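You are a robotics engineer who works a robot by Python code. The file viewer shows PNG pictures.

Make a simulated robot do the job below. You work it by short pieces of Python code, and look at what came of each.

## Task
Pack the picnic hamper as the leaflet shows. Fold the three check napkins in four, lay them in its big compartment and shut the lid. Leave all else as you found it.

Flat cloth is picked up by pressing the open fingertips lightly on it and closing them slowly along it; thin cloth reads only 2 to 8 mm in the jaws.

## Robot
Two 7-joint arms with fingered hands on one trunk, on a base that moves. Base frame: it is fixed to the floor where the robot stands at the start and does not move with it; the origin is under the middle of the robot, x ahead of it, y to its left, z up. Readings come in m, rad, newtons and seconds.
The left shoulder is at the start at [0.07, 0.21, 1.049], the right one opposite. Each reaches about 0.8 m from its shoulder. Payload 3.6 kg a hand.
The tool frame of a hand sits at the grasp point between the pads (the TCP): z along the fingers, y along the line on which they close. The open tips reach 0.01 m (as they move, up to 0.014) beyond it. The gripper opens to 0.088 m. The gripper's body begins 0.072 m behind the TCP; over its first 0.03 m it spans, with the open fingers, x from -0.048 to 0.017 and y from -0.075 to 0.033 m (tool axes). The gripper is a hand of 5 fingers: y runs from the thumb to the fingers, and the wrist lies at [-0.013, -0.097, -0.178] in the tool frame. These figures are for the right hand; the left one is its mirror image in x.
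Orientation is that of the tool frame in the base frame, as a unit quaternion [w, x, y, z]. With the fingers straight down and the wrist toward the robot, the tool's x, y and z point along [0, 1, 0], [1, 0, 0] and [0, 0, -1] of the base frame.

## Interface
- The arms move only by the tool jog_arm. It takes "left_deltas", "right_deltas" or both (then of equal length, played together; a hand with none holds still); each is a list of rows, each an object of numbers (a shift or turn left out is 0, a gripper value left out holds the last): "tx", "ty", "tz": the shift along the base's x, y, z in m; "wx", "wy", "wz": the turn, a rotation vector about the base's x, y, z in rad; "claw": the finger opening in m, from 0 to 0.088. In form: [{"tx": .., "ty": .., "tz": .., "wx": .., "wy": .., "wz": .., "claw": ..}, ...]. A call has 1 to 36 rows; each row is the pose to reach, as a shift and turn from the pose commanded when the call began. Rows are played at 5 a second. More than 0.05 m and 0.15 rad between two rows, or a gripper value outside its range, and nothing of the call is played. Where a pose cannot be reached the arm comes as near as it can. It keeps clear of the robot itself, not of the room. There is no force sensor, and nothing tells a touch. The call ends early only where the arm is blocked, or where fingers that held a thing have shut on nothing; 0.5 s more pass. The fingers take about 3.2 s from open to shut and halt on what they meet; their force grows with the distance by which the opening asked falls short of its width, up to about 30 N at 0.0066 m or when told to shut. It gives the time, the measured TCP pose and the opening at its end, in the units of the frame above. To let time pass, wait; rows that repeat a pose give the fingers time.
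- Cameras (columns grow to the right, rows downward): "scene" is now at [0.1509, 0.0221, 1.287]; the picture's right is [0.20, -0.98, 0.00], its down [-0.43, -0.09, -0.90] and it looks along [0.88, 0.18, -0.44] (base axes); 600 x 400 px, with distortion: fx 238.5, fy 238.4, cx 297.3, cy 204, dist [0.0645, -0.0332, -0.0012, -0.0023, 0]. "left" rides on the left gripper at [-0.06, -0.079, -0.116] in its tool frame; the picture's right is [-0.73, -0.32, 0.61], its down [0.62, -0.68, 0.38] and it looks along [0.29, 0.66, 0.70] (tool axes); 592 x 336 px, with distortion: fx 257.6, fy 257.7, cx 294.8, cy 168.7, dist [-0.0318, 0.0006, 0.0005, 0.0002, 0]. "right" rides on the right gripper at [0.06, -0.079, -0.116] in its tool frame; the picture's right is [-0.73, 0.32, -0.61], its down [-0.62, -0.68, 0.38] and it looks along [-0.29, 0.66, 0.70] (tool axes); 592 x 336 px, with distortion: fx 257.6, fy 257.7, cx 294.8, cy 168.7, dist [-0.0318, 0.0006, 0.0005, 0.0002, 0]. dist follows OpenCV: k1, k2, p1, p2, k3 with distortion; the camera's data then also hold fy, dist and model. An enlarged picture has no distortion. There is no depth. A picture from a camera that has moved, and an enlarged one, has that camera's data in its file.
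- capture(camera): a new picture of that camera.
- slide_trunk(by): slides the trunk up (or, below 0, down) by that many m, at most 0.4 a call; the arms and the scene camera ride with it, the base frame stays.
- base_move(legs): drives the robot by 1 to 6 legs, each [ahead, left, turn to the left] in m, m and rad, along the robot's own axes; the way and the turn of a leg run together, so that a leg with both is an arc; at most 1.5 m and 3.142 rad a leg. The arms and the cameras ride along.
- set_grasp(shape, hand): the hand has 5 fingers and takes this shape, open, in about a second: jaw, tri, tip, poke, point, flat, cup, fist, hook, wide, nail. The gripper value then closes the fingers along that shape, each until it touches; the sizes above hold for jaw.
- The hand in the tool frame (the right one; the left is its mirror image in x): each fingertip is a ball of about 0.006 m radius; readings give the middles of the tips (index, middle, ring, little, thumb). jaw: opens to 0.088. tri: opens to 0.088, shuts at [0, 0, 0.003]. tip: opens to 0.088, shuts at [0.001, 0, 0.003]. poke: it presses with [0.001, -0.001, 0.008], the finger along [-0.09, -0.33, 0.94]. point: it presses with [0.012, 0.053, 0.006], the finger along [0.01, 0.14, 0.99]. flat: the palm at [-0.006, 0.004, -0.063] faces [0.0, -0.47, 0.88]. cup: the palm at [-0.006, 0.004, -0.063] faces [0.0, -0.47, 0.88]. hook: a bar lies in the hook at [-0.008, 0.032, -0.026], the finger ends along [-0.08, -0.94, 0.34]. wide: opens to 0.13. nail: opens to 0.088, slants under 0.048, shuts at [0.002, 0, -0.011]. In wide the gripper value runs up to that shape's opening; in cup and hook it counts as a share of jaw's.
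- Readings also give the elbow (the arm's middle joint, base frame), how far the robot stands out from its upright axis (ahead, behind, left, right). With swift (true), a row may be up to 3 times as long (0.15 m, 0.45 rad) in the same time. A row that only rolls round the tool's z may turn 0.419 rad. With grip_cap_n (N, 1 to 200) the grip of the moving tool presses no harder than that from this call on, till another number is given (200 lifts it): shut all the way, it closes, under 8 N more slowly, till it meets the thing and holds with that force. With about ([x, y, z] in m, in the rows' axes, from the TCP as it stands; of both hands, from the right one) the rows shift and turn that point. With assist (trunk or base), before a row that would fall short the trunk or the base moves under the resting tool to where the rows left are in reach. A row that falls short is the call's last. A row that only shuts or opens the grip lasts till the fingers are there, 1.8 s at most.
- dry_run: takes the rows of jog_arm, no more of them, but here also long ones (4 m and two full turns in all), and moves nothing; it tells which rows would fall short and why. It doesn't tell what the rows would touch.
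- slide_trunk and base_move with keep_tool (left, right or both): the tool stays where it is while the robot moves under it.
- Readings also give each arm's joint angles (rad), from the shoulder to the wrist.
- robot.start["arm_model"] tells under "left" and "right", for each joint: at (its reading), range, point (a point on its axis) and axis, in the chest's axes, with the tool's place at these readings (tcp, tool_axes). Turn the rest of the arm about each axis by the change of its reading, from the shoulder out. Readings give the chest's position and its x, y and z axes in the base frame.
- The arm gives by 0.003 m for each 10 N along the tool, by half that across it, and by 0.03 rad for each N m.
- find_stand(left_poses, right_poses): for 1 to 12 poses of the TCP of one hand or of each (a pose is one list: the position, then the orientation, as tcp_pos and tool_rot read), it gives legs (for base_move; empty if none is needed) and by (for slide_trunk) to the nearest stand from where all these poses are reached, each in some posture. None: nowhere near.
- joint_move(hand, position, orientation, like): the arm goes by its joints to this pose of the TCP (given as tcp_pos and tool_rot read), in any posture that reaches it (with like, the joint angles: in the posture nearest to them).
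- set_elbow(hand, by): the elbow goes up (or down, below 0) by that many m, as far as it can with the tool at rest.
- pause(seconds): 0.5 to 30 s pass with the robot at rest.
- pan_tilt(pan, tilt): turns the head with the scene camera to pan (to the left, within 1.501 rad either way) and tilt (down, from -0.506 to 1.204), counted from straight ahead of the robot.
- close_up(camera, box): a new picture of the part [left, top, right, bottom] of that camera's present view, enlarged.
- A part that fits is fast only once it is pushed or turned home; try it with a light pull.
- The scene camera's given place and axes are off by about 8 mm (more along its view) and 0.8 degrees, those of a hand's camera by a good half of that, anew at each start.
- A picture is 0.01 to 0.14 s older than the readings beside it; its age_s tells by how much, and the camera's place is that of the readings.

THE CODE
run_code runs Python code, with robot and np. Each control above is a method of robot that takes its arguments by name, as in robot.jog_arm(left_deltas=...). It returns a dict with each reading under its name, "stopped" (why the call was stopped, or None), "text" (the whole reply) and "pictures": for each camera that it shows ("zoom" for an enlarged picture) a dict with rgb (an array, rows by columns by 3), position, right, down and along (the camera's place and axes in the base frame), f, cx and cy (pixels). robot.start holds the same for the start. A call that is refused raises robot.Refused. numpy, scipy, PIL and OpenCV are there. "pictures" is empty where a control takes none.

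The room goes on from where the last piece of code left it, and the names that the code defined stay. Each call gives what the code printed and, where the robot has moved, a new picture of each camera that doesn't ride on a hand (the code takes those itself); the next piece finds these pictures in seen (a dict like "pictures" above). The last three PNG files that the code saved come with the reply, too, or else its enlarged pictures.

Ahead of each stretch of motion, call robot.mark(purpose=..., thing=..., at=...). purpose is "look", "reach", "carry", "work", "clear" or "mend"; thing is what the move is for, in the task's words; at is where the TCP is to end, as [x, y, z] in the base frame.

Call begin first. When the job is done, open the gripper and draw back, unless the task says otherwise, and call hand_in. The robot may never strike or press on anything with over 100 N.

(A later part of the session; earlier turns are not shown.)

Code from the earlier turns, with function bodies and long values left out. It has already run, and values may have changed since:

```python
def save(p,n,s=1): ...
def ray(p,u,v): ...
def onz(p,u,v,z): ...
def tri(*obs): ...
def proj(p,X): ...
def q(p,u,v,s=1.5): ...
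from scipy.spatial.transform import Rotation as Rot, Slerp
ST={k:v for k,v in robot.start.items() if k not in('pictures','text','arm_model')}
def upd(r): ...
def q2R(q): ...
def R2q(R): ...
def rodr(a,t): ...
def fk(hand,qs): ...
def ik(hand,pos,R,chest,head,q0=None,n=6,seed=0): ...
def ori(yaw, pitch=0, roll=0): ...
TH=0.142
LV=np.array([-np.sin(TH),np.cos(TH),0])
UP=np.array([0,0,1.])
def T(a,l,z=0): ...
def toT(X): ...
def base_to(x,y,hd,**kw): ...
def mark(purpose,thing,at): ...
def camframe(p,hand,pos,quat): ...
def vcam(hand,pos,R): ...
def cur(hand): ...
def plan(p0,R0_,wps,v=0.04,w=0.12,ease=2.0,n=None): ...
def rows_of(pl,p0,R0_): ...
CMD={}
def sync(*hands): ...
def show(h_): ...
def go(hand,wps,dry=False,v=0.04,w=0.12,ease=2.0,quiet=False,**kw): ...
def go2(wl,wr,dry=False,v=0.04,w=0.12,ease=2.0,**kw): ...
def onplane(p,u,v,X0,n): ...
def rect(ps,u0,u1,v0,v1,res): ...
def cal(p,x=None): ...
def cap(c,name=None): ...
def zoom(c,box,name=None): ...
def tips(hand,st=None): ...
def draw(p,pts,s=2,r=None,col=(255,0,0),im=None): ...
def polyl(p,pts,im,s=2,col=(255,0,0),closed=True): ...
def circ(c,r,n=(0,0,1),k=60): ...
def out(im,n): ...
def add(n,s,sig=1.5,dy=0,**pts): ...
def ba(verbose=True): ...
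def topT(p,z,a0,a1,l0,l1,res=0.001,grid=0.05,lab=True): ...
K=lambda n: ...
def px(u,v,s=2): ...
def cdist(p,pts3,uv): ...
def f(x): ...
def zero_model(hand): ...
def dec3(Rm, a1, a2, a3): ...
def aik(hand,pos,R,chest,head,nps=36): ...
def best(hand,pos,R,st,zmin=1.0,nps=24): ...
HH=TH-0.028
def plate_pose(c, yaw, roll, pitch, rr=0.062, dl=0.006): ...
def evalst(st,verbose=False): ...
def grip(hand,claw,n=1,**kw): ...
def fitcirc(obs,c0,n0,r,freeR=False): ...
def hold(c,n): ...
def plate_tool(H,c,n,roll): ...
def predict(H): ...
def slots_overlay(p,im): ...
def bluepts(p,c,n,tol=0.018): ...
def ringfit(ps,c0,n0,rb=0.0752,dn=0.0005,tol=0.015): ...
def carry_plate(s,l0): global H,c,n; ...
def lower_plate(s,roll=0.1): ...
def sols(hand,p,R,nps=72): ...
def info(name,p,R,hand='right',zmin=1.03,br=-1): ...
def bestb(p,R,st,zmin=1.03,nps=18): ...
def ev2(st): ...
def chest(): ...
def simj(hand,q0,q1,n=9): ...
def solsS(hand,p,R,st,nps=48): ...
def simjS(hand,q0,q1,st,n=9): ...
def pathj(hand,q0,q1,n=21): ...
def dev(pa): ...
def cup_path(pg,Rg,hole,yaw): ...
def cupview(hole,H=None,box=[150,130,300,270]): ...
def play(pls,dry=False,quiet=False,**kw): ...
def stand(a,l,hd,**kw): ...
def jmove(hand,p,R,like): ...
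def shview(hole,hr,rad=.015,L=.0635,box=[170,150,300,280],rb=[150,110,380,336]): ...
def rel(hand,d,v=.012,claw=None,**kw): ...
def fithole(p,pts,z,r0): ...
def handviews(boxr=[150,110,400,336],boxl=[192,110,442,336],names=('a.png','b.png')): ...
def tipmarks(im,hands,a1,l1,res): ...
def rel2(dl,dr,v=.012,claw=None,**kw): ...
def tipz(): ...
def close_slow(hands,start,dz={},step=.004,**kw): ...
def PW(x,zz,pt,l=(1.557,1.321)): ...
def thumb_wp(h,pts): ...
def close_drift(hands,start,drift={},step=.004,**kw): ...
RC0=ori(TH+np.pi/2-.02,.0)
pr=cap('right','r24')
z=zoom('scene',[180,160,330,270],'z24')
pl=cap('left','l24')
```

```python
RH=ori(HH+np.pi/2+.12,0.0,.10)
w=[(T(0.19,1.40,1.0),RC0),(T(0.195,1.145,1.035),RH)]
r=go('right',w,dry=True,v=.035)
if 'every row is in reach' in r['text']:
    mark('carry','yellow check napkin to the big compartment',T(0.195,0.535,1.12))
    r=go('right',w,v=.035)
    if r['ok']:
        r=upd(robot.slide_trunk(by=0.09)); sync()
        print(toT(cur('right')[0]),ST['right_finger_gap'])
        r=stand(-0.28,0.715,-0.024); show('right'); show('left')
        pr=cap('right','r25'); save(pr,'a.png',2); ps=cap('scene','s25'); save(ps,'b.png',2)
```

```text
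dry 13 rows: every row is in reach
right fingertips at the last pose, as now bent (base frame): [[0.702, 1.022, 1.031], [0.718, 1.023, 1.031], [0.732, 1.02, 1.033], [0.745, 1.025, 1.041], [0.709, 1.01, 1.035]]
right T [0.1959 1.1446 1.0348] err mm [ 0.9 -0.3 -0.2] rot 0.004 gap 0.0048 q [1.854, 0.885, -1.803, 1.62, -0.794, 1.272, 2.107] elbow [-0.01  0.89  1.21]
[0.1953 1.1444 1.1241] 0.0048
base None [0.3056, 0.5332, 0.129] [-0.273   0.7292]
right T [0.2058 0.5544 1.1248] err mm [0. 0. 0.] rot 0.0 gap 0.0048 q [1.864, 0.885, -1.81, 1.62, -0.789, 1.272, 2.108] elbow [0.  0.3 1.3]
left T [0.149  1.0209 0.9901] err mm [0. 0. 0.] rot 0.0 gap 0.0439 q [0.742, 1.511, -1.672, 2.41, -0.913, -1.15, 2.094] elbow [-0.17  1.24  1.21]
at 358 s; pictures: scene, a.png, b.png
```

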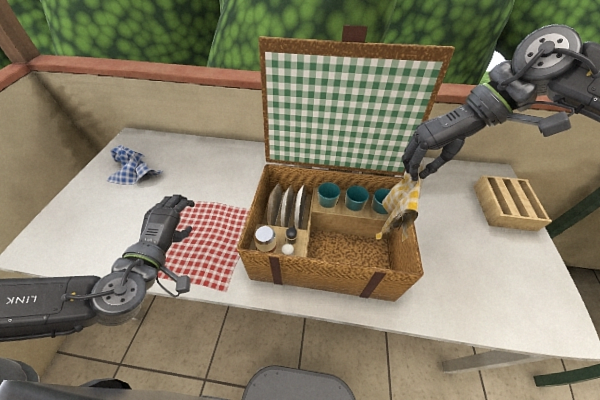

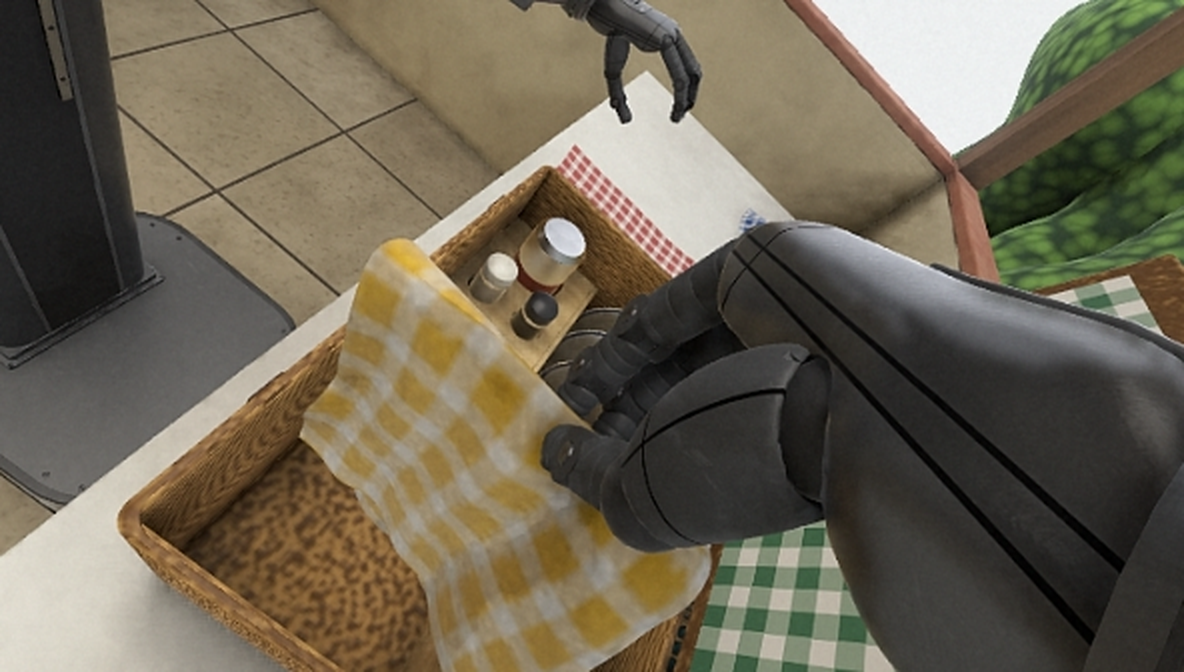

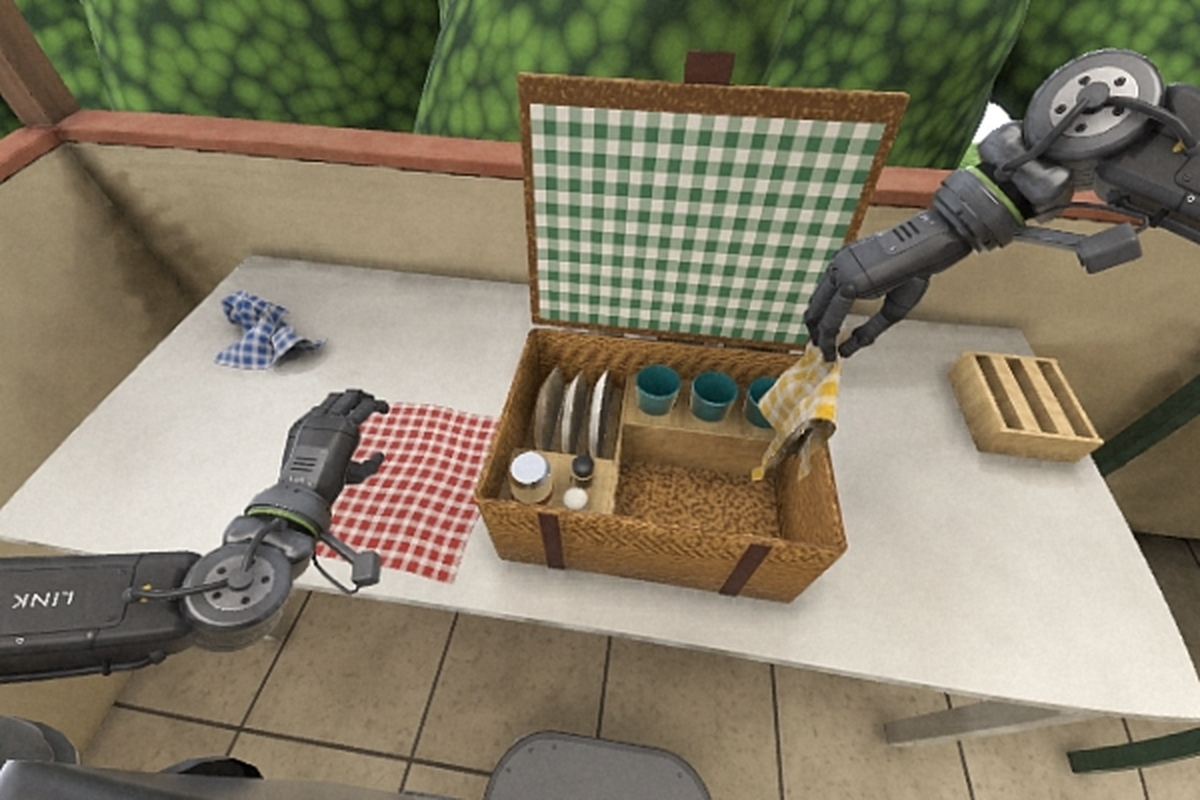

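```python
z=zoom('scene',[290,150,450,290],'z25'); 
im=draw(z,[T(.118,.5,.936),T(.118,.748,.936),T(.289,.748,.862),T(.289,.5,.862),T(.289,.748,.758),T(.289,.5,.758)],s=2); out(im,'a.png')
pl=cap('left','l25'); save(pl,'b.png',2)
print(z['rgb'].shape)
```

```text
(396, 600, 3)
at 360 s; pictures: a.png, b.png
```

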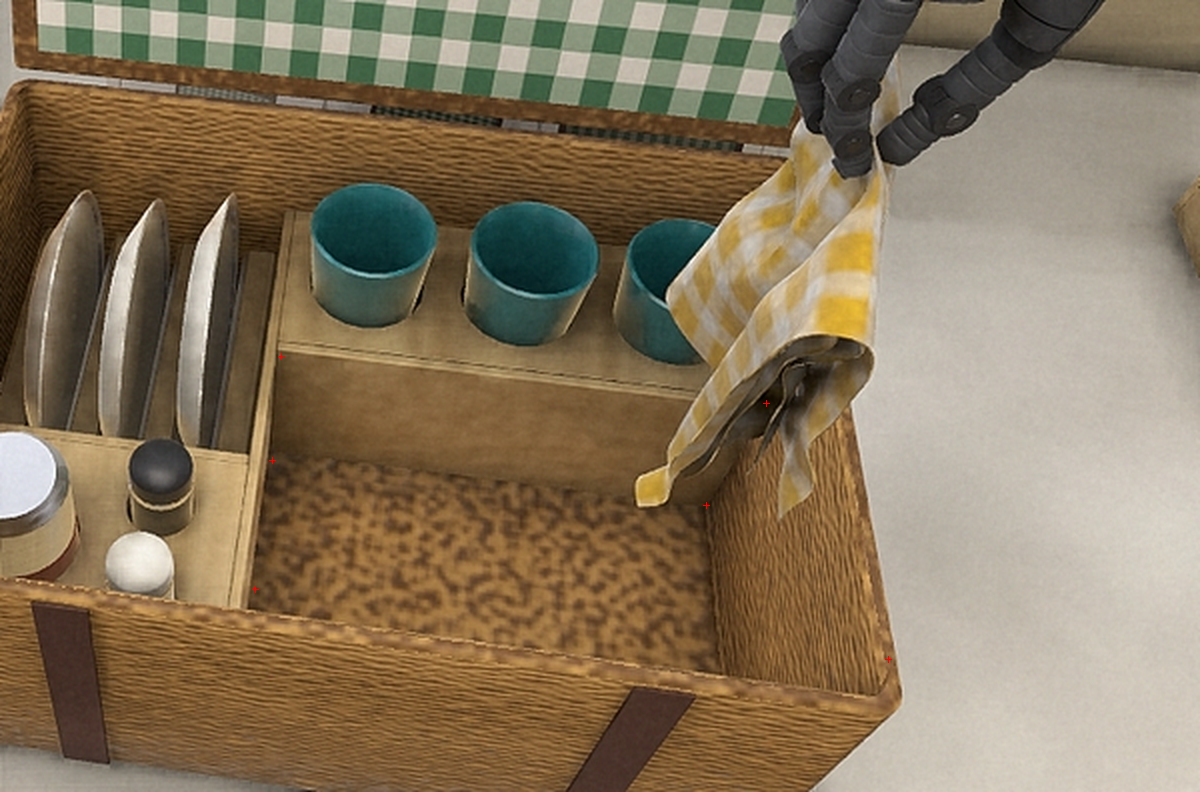

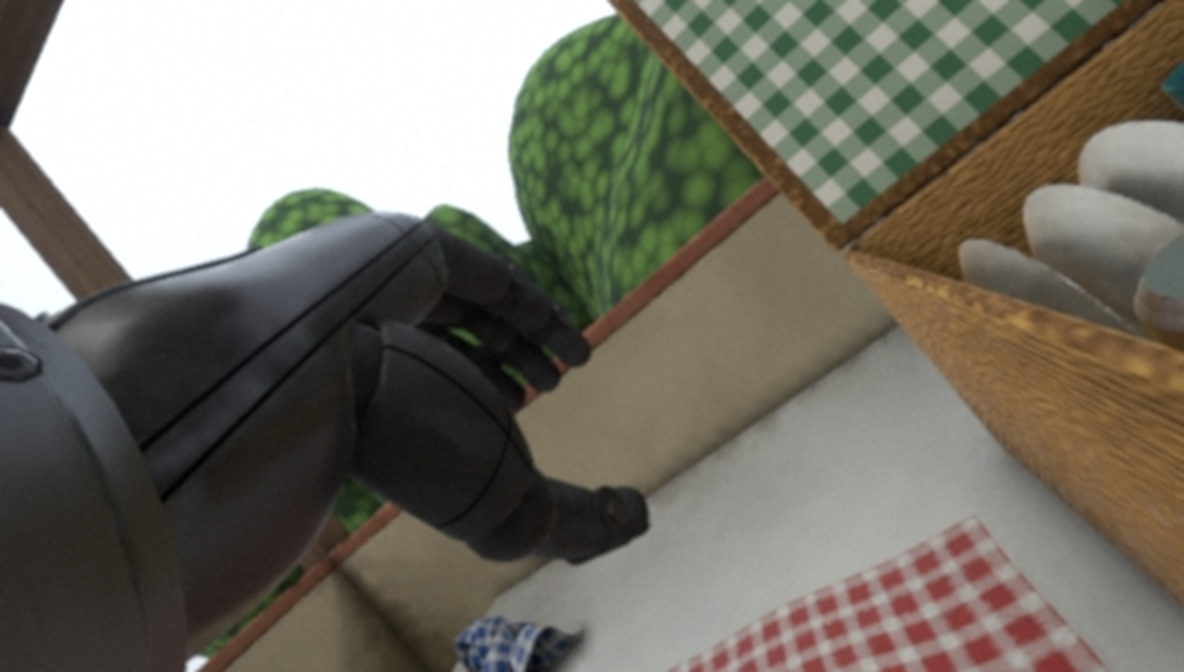

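```python
for nm,u,v,zz in [('FR inner',878,694,.936),('FR outer',902,700,.936),('front inner@left',247,607,.936),('BL insert',280,345,.862),('BL floor',268,455,.758),('BR floor',708,503,.758),('right inner back',835,420,.936)]:
    print(nm,np.round(toT(onz(z,*px(u,v),zz)),3))
print('right bottom near',toT(tri((pr,*px(300,437)),(z,*px(781,516)))[0]).round(3),tri((pr,*px(300,437)),(z,*px(781,516)))[1])
print('ridge near',toT(tri((pr,*px(372,247)),(z,*px(868,345)))[0]).round(3),tri((pr,*px(372,247)),(z,*px(868,345)))[1])
for nm,u,v in [('left bottom near',640,505),('left bottom far',668,298)]:
    print(nm,[np.round(toT(onz(z,*px(u,v),zz)),3) for zz in (.98,.995)])
```

```text
FR inner [0.103 0.507 0.936]
FR outer [0.101 0.498 0.936]
front inner@left [0.11  0.75  0.936]
BL insert [0.296 0.749 0.862]
BL floor [0.292 0.751 0.758]
BR floor [0.29  0.498 0.758]
right inner back [0.229 0.502 0.936]
right bottom near [0.138 0.557 0.998] [0.002, 0.002]
ridge near [0.128 0.573 1.115] [0.0008, 0.0008]
left bottom near [array([0.149, 0.604, 0.98 ]), array([0.14 , 0.608, 0.995])]
left bottom far [array([0.254, 0.584, 0.98 ]), array([0.241, 0.589, 0.995])]
at 360 s; pictures: none, as the robot has not moved
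```

```python
print('ridge far',toT(tri((pr,*px(716,560)),(z,*px(893,80)))[0]).round(3),tri((pr,*px(716,560)),(z,*px(893,80)))[1])
YH=HH+np.pi/2+.25
Q=[(T(.198,.565,1.05),ori(YH,-.05,.1)),(T(.198,.55,.97),ori(YH,-.25,.1)),(T(.198,.535,.91),ori(YH,-.42,.1))]
Q2=[(T(.198,.575,.885),ori(YH,-.3,.1)),(T(.198,.64,.835),ori(YH-.03,0,.12)),(T(.198,.70,.785),ori(YH-.06,.18,.14))]
for p_,R_ in Q+Q2:
    o=[x for x in sols('right',p_,R_,72) if x[1][5]>0 and x[2][2]>1.05 and x[1][0]>0]
    print('   ',toT(p_).round(2),*( (round(o[0][0],2),o[0][1].round(2),toT(o[0][2]).round(2)) if o else ('none',)))
r=go('right',Q+Q2,dry=True,v=.025); print(r['text'][:500])
```

```text
ridge far [0.247 0.549 1.128] [0.0097, 0.0097]
    [0.2  0.56 1.05] 0.34 [ 1.97  0.74 -2.21  1.63 -0.63  1.07  1.84] [0.02 0.32 1.32]
    [0.2  0.55 0.97] 0.4 [ 1.8   0.71 -2.16  1.64 -0.97  1.    2.01] [0.04 0.33 1.29]
    [0.2  0.54 0.91] 0.42 [ 1.65  0.66 -2.13  1.61 -1.25  1.    2.16] [0.05 0.34 1.25]
    [0.2  0.57 0.88] 0.48 [ 1.55  0.6  -2.09  1.53 -1.16  0.92  2.09] [0.06 0.36 1.23]
    [0.2  0.64 0.84] 0.56 [ 1.31  0.51 -1.95  1.29 -0.88  0.86  1.78] [0.06 0.39 1.16]
    [0.2  0.7  0.78] 0.56 [ 1.17  0.3  -1.99  0.97 -0.51  0.85  1.45] [0.07 0.45 1.12]
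dry 20 rows: every row is in reach
right fingertips at the last pose, as now bent (base frame): [[0.766, 0.583, 0.784], [0.782, 0.584, 0.782], [0.796, 0.583, 0.783], [0.809, 0.588, 0.791], [0.774, 0.571, 0.785]]
every row is in reach
right fingertips at the last pose, as now bent (base frame): [[0.766, 0.583, 0.784], [0.782, 0.584, 0.782], [0.796, 0.583, 0.783], [0.809, 0.588, 0.791], [0.774, 0.571, 0.785]]
at 360 s; pictures: scene
```

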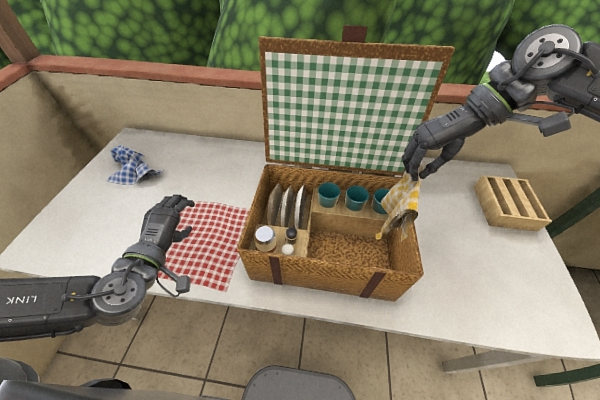

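```python
mark('carry','yellow check napkin into the big compartment',Q2[-1][0])
r=go('right',Q[:2]+[(T(.198,.537,.915),Q[2][1])],v=.025)
z=zoom('scene',[290,180,450,300],'z26'); save(z,'a.png',2)
pr=cap('right','r26'); save(pr,'b.png',2)
```

```text
right T [0.1973 0.5375 0.9154] err mm [-0.8  0.4  0.4] rot 0.002 gap 0.0048 q [1.655, 0.677, -2.11, 1.628, -1.262, 1.014, 2.178] elbow [0.05 0.34 1.25]
at 363 s; pictures: scene, a.png, b.png
```

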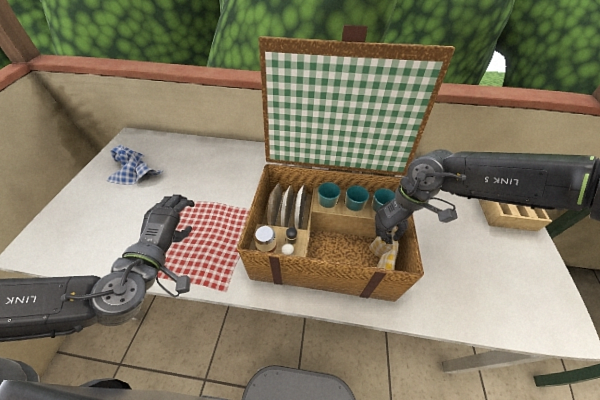

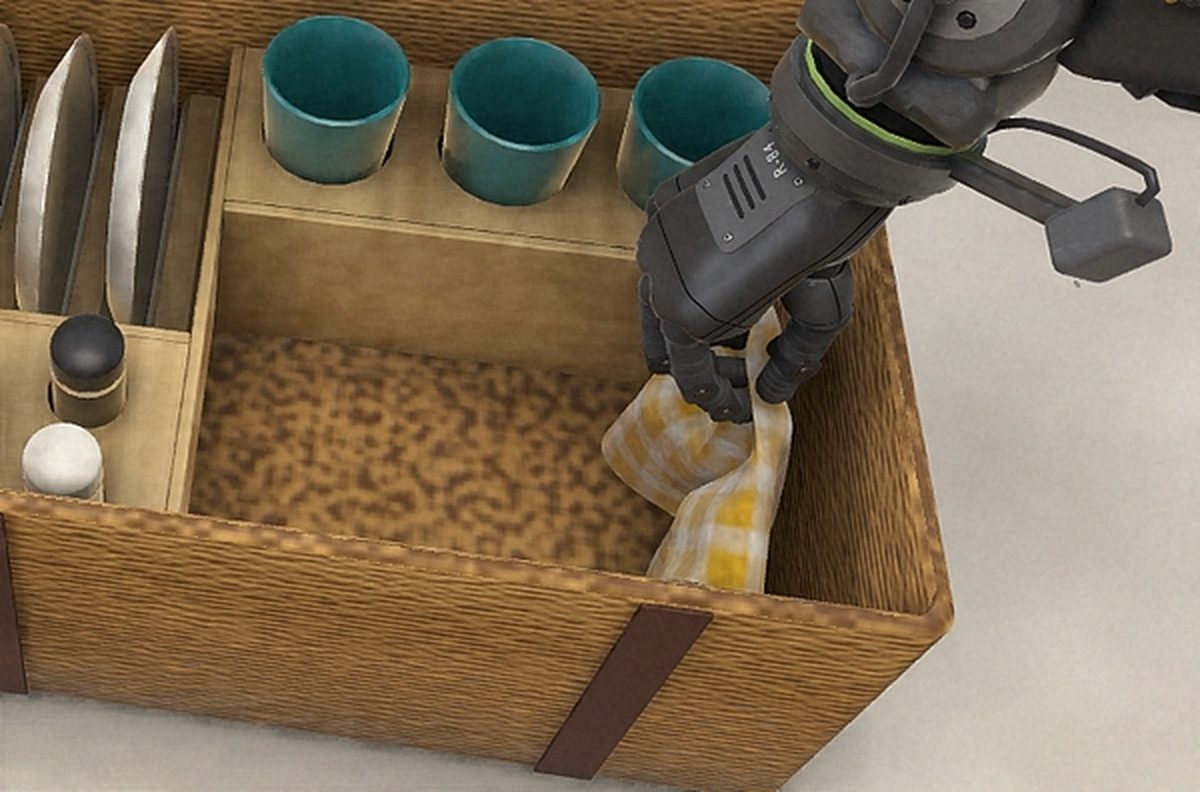

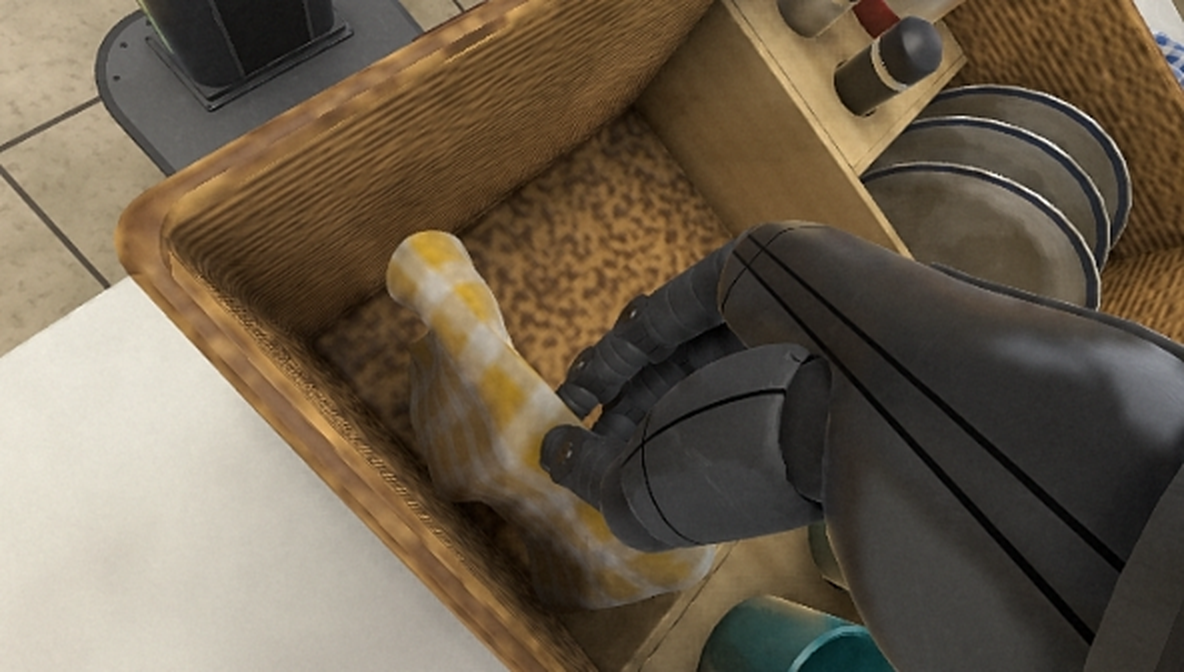

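```python
print([np.round(toT(onz(z,*px(604,445),zz)),3) for zz in (.77,.79)])
r=go('right',[(T(.198,.543,.897),ori(YH,-.42,.1)),(T(.198,.585,.882),ori(YH,-.3,.1)),(T(.198,.645,.84),ori(YH-.03,-.05,.12))],v=.016)
z=zoom('scene',[290,180,450,300],'z27'); save(z,'a.png',2)
pr=cap('right','r27'); save(pr,'b.png',2)
```

```text
[array([0.246, 0.563, 0.77 ]), array([0.234, 0.568, 0.79 ])]
right T [0.1975 0.6461 0.8401] err mm [-0.6  1.1  0.1] rot 0.002 gap 0.0048 q [1.3, 0.513, -1.892, 1.332, -1.016, 0.878, 1.901] elbow [0.06 0.39 1.16]
at 366 s; pictures: scene, a.png, b.png
```

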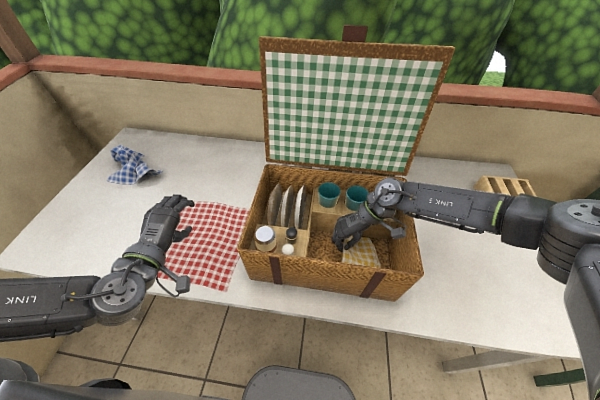

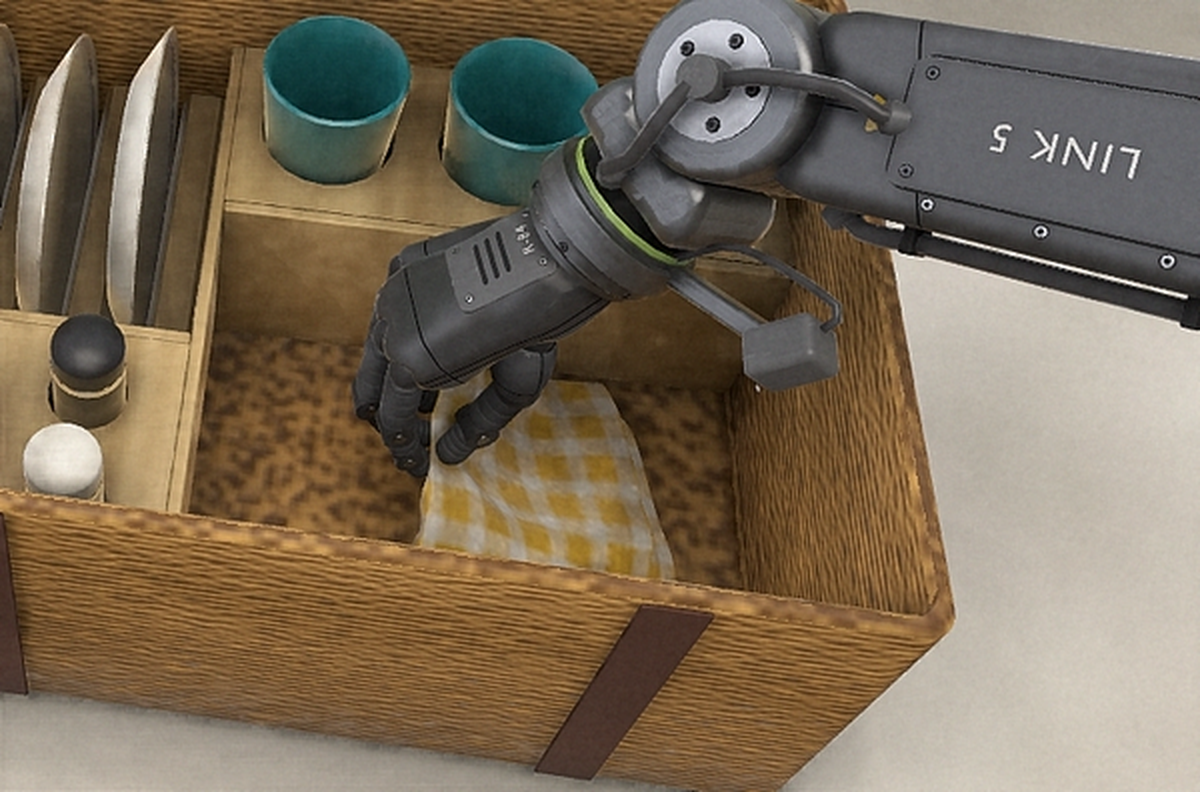

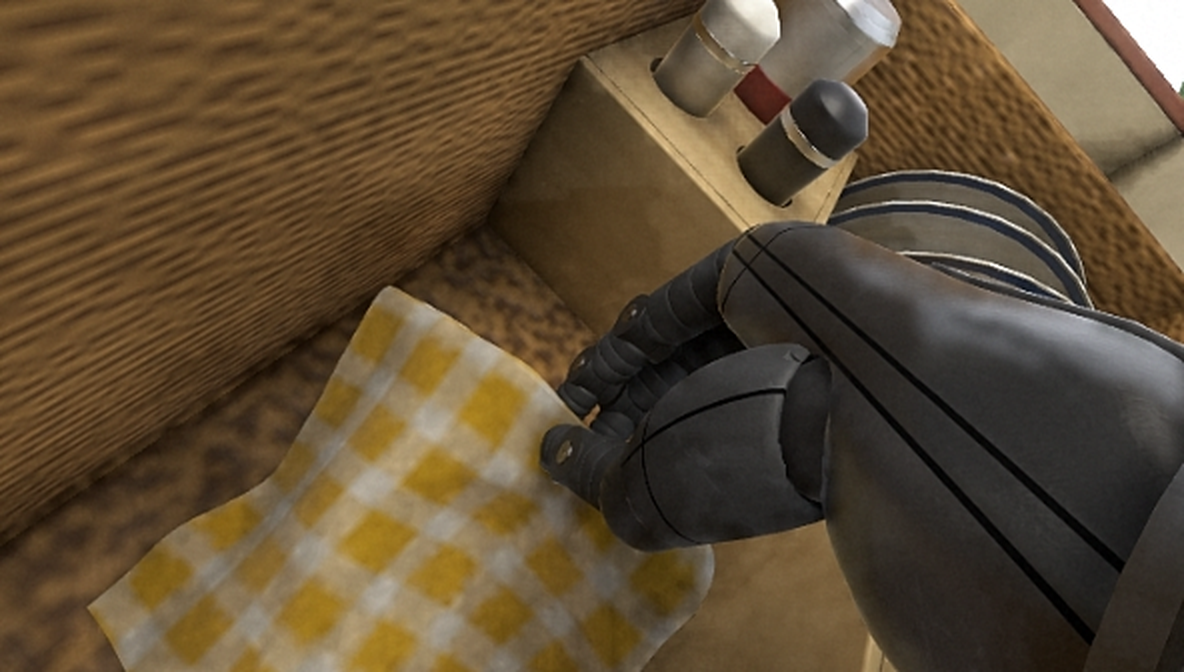

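```python
RE=ori(YH-.06,.12,.13)
r=go('right',[(T(.198,.675,.812),ori(YH-.05,.04,.13)),(T(.198,.70,.785),RE)],v=.014)
pr=cap('right','r28'); save(pr,'a.png',2)
z=zoom('scene',[290,180,450,300],'z28'); save(z,'b.png',2)
```

```text
right T [0.1977 0.7011 0.7849] err mm [-0.4  1.  -0.1] rot 0.003 gap 0.0048 q [1.082, 0.351, -1.759, 1.033, -0.885, 0.881, 1.663] elbow [0.05 0.44 1.1 ]
at 368 s; pictures: scene, a.png, b.png
```

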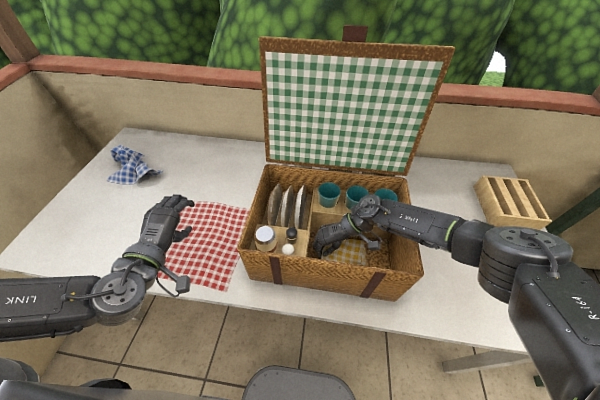

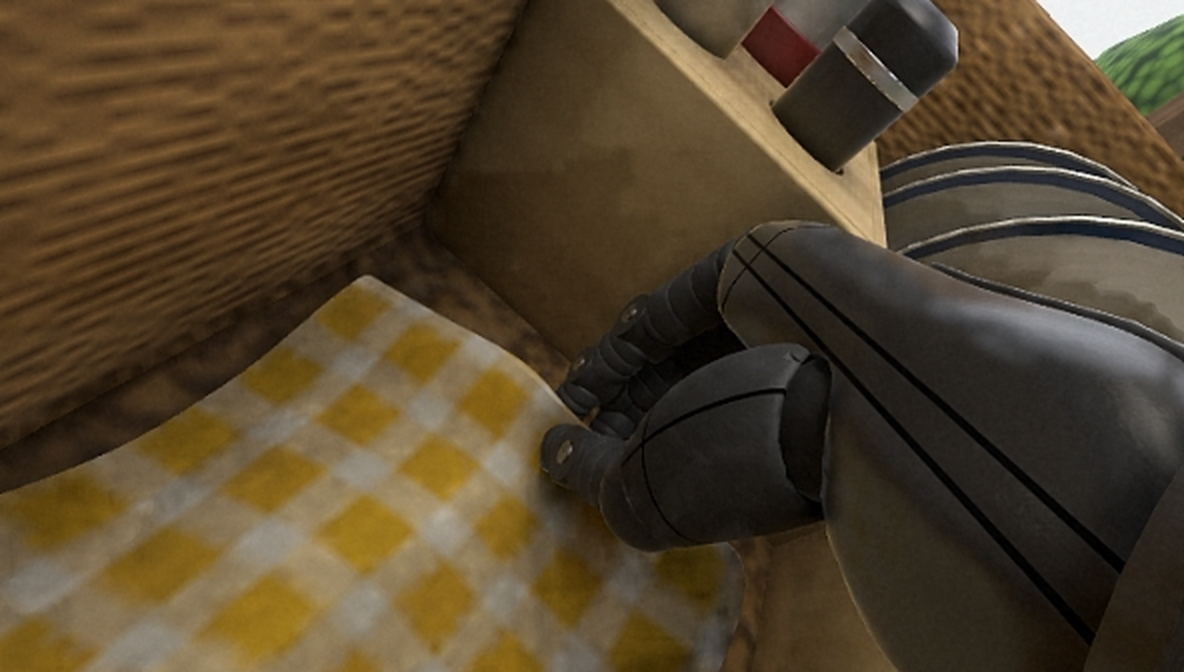

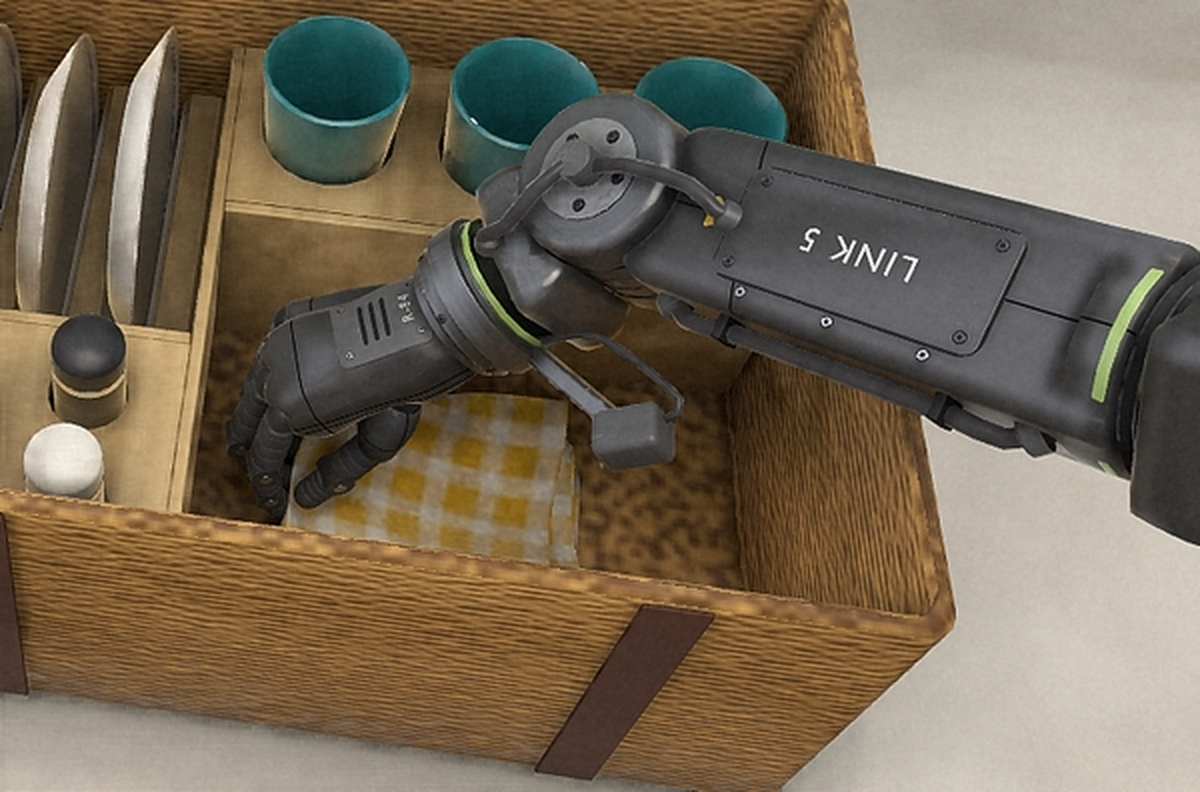

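```python
mark('clear','yellow check napkin',T(.198,.68,1.02))
p0=CMD['right'][0]
r=play({'right':[(p0+d*UP-e*LV,RE,.028) for d,e in ((0.0,.001),(.002,.004),(.005,.007),(.012,.010),(.025,.012))]})
if r['ok']: r=go('right',[(T(.198,.68,.90),RE),(T(.198,.665,1.02),ori(YH-.15,.05,.05),.045)],v=.035)
pr=cap('right','r29'); save(pr,'a.png',2)
z=zoom('scene',[290,180,450,300],'z29'); save(z,'b.png',2)
```

```text
right T [0.1973 0.689  0.8101] err mm [-0.8  0.9  0.1] rot 0.004 gap 0.0289 q [1.136, 0.424, -1.768, 1.152, -0.895, 0.876, 1.717] elbow [0.06 0.41 1.12]
right T [0.1977 0.6655 1.0204] err mm [-0.4  0.5  0.4] rot 0.004 gap 0.0445 q [1.616, 0.703, -1.796, 1.716, -0.997, 0.892, 2.25] elbow [0.04 0.34 1.25]
at 372 s; pictures: scene, a.png, b.png
```

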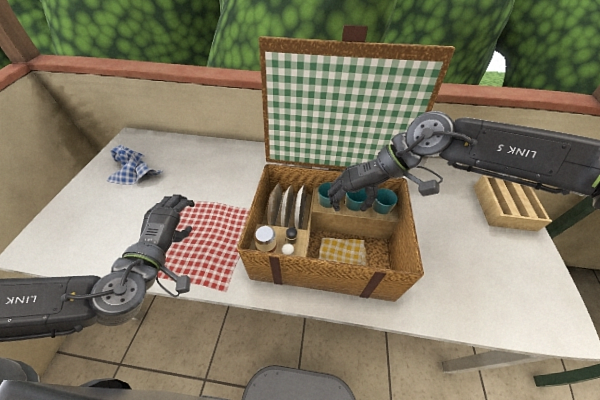

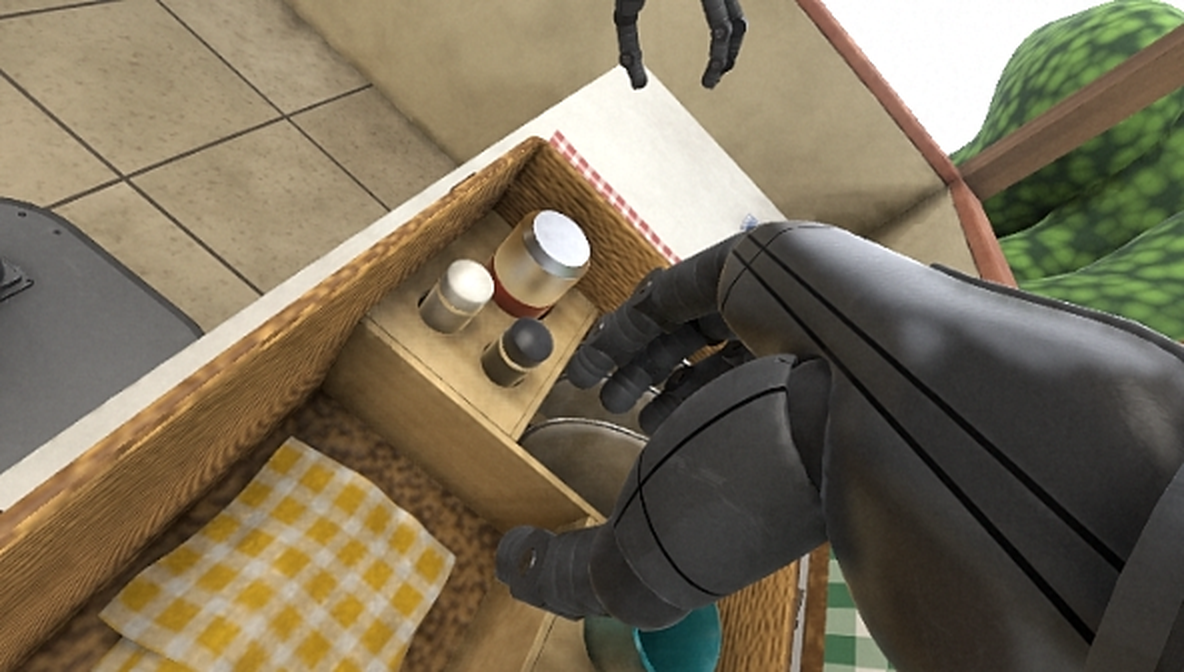

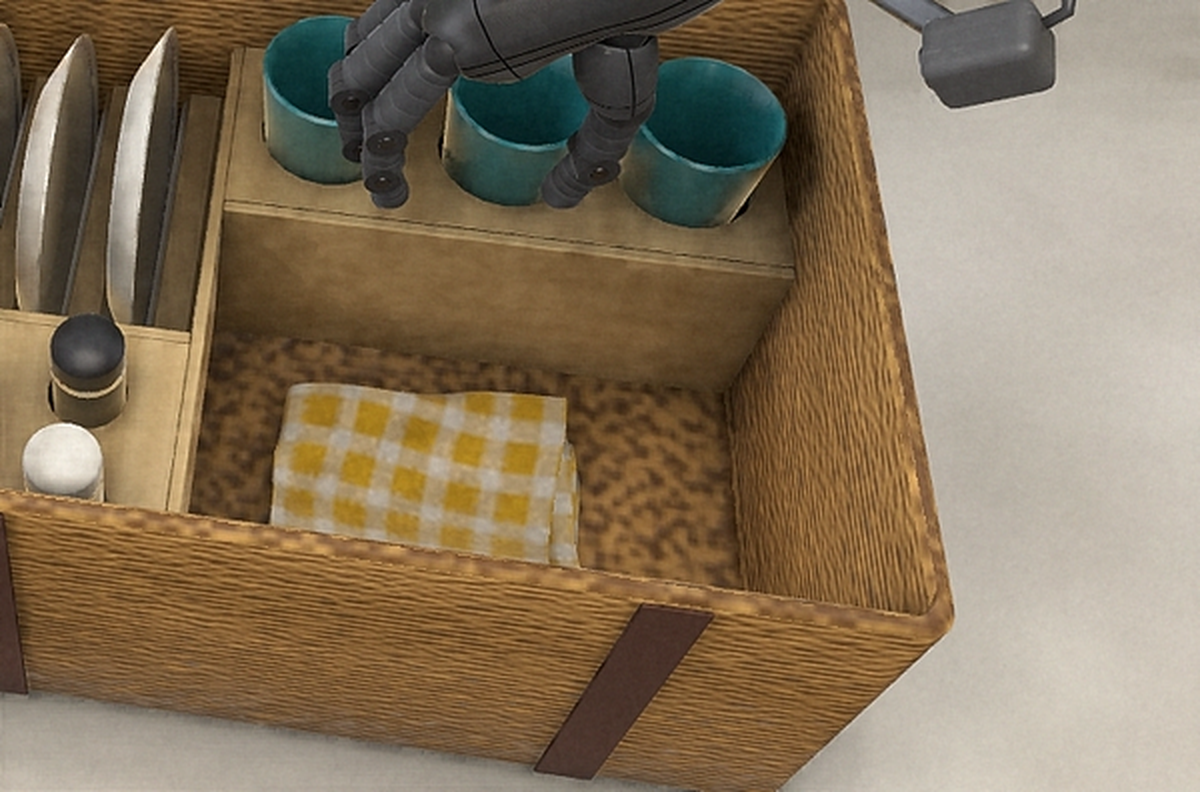

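```python
im=topT(pr,.765,0.08,0.32,0.48,0.78,res=.0005,grid=.05); out(im,'a.png')
mark('reach','red check napkin',T(0.218,1.01,0.76))
r=stand(-0.275,1.17,-0.024); show('right'); show('left')
z=zoom('scene',[200,180,440,340],'z30'); save(z,'b.png',2)
ps=cap('scene','s30')
im=topT(z,.753,0.02,0.42,0.88,1.32,res=.0005,grid=.05); out(im,'c.png')
```

```text
base None [0.237, 0.9723, 0.122] [-0.2787  1.1736]
right T [0.1939 1.1055 1.0201] err mm [0. 0. 0.] rot 0.0 gap 0.0445 q [1.614, 0.702, -1.796, 1.714, -0.997, 0.892, 2.25] elbow [0.04 0.78 1.25]
left T [0.1479 1.4618 0.9896] err mm [0. 0. 0.] rot 0.0 gap 0.0439 q [0.742, 1.513, -1.67, 2.41, -0.911, -1.15, 2.094] elbow [-0.17  1.68  1.21]
at 375 s; pictures: scene, a.png, b.png, c.png
```

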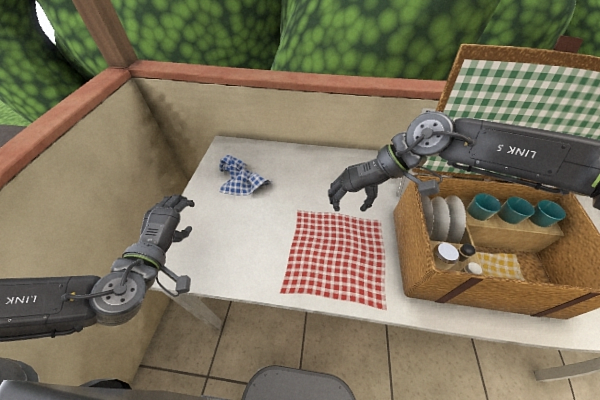

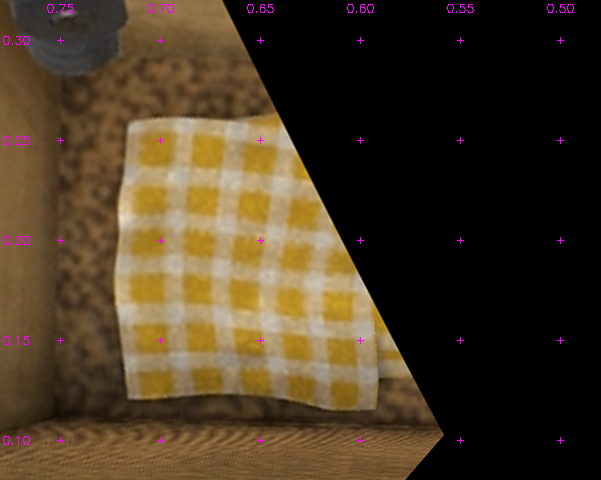

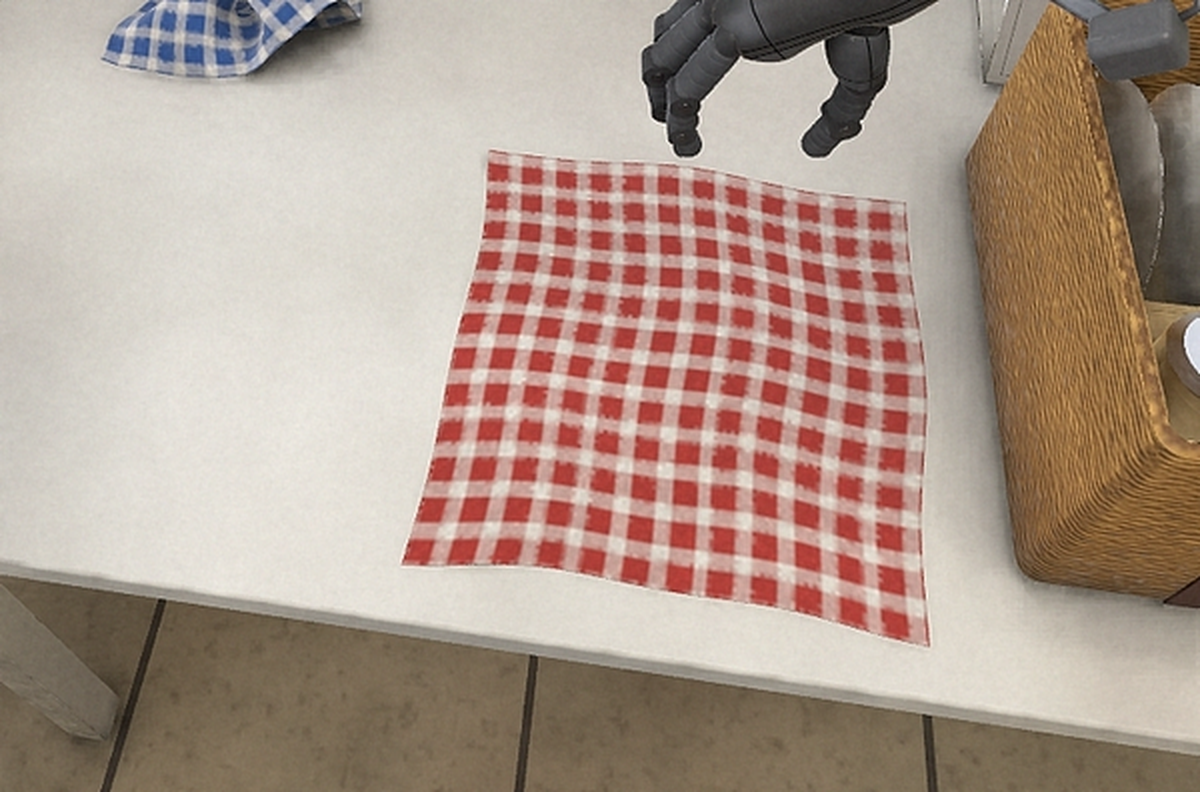

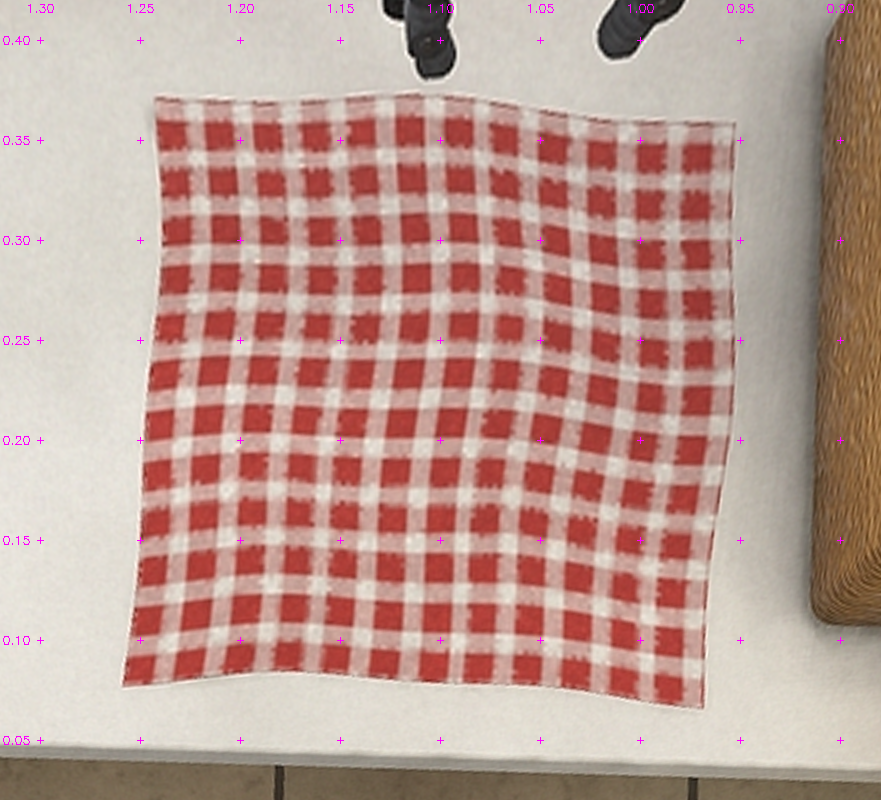

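```python
RRr=ori(TH-.12,.015,-.06); RLr=ori(TH-.12,.015)
wl=[(T(0.21,1.26,0.90),ori(TH-.12,.15),.045),(T(0.226,1.205,0.82),RLr,.045)]
wr=[(T(0.21,1.05,0.92),ori(TH+.1,.03,-.04),.045),(T(0.217,1.012,0.82),RRr,.045)]
r=go2(wl,wr,dry=True,v=.03,w=.13)
for h,p_,R_ in [('right',T(0.217,1.012,0.76),RRr),('left',T(0.226,1.205,0.76),RLr)]: info(h,p_,R_,h,zmin=1.05)
if 'every row is in reach' in r['text']:
    r=go2(wl,wr,v=.03,w=.13)
    ps=cap('scene','s31'); save(ps,'a.png',2)
    pl=cap('left','l31'); save(pl,'b.png',2)
```

```text
dry 18 rows: right hand would fall short: row 7, 8, 9, 10, 11, 12, 13, 14, 15, 16, 17, 18 (row 7: joint 3, 7 at its end (1 is at the shoulder); short by 0.008 m and 0.157 rad; another posture of the arm reaches the last pose; with assist the robot looks for a place from which the rows are in reach)
left fingertips at the last pose, as now bent (base frame): [[0.76, 1.069, 0.817], [0.76, 1.083, 0.817], [0.761, 1.097, 0.821], [0.762, 1.111, 0.831], [0.703, 1.073, 0.817]]
right fingertips at the last pose, as now bent (base frame): [[0.778, 0.887, 0.817], [0.78, 0.873, 0.818], [0.78, 0.859, 0.821], [0.782, 0.
right [0.217 1.012 0.76 ] 0.39 [ 1.23  0.52 -2.18  1.62  0.32 -1.01  1.95] [0.04 0.82 1.14]
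left [0.226 1.205 0.76 ] 0.48 [ 1.17  0.33 -2.09  1.5   0.32 -0.93  1.82] [0.07 1.45 1.12]
at 375 s; pictures: scene
```

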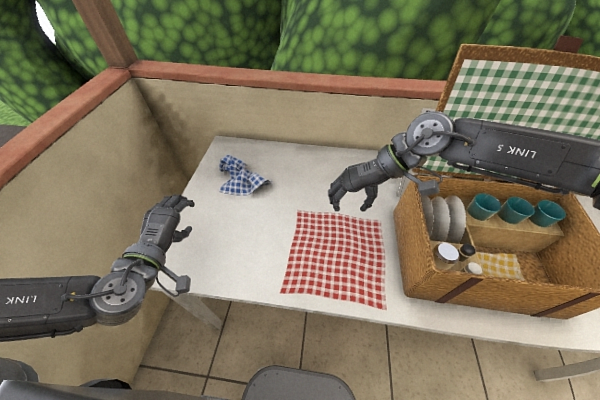

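```python
def near_sol(hand,p,R_,q0,br=None,st=None):
    o=(sols(hand,p,R_,96) if st is None else solsS(hand,p,R_,st,96))
    if br is not None: o=[x for x in o if x[1][5]*br>0]
    o.sort(key=lambda x:np.linalg.norm(x[1]-np.array(q0))-1.5*min(x[0],.5)); return o[0]
def jwps(hand,q0,q1,ts,claw=None):
    ch,hd=chest();Rc=rodr([0,0,1],hd);w=[]
    for t in ts:
        a,b,pts=fk(hand,np.array(q0)*(1-t)+np.array(q1)*t); w.append((Rc@a+ch,Rot.from_matrix(Rc@b),claw))
    return w
q0=np.array(ST['right_joint angles'])
s1=near_sol('right',T(0.217,1.012,0.82),RRr,[1.3,.55,-2.0,1.7,.3,-1.0,1.9],-1); print(s1[0],s1[1].round(2),toT(s1[2]).round(2))
simj('right',q0,s1[1],9)
wr=jwps('right',q0,s1[1],[.2,.4,.6,.8],.045)+[(T(0.217,1.012,0.82),RRr,.045)]
r=go2(wl,wr,dry=True,v=.03,w=.13)
```

```text
0.3101742836192698 [ 1.34  0.61 -2.13  1.81  0.4  -1.1   1.86] [0.04 0.8  1.17]
0.0 tcp [0.193 1.104 1.021] fing [0.189 1.159 1.024] cam [0.145 1.016 1.136] wr [0.221 1.    1.193] el [0.04 0.78 1.25]
0.12 tcp [0.197 1.145 1.02 ] fing [0.201 1.198 1.034] cam [0.139 1.042 1.116] wr [0.214 1.005 1.165] el [0.04 0.78 1.24]
0.25 tcp [0.211 1.172 1.018] fing [0.225 1.22  1.04 ] cam [0.137 1.066 1.1  ] wr [0.205 1.009 1.139] el [0.04 0.78 1.23]
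0.38 tcp [0.232 1.182 1.008] fing [0.258 1.224 1.034] cam [0.14  1.087 1.083] wr [0.194 1.012 1.112] el [0.04 0.79 1.22]
0.5 tcp [0.255 1.175 0.986] fing [0.291 1.208 1.011] cam [0.146 1.103 1.064] wr [0.182 1.015 1.087] el [0.04 0.79 1.21]
0.62 tcp [0.271 1.152 0.95 ] fing [0.316 1.175 0.972] cam [0.153 1.111 1.038] wr [0.168 1.018 1.063] el [0.04 0.79 1.2 ]
0.75 tcp [0.273 1.115 0.906] fing [0.324 1.128 0.921] cam [0.158 1.111 1.007] wr [0.153 1.02  1.039] el [0.04 0.79 1.19]
0.88 tcp [0.255 1.066 0.859] fing [0.309 1.069 0.868] cam [0.156 1.103 0.97 ] wr [0.136 1.021 1.017] el [0.04 0.8  1.18]
1.0 tcp [0.217 1.012 0.82 ] fing [0.272 1.006 0.821] cam [0.145 1.088 0.931] wr [0.118 1.022 0.997] el [0.04 0.8  1.17]
dry 20 rows: every row is in reach
left fingertips at the last pose, as now bent (base frame): [[0.76, 1.069, 0.817], [0.76, 1.083, 0.817], [0.761, 1.097, 0.821], [0.762, 1.111, 0.831], [0.703, 1.073, 0.817]]
right fingertips at the last pose, as now bent (base frame): [[0.778, 0.887, 0.817], [0.78, 0.873, 0.818], [0.78, 0.859, 0.821], [0.782, 0.847, 0.833], [0.722, 0.881, 0.817]]
at 375 s; pictures: scene
```

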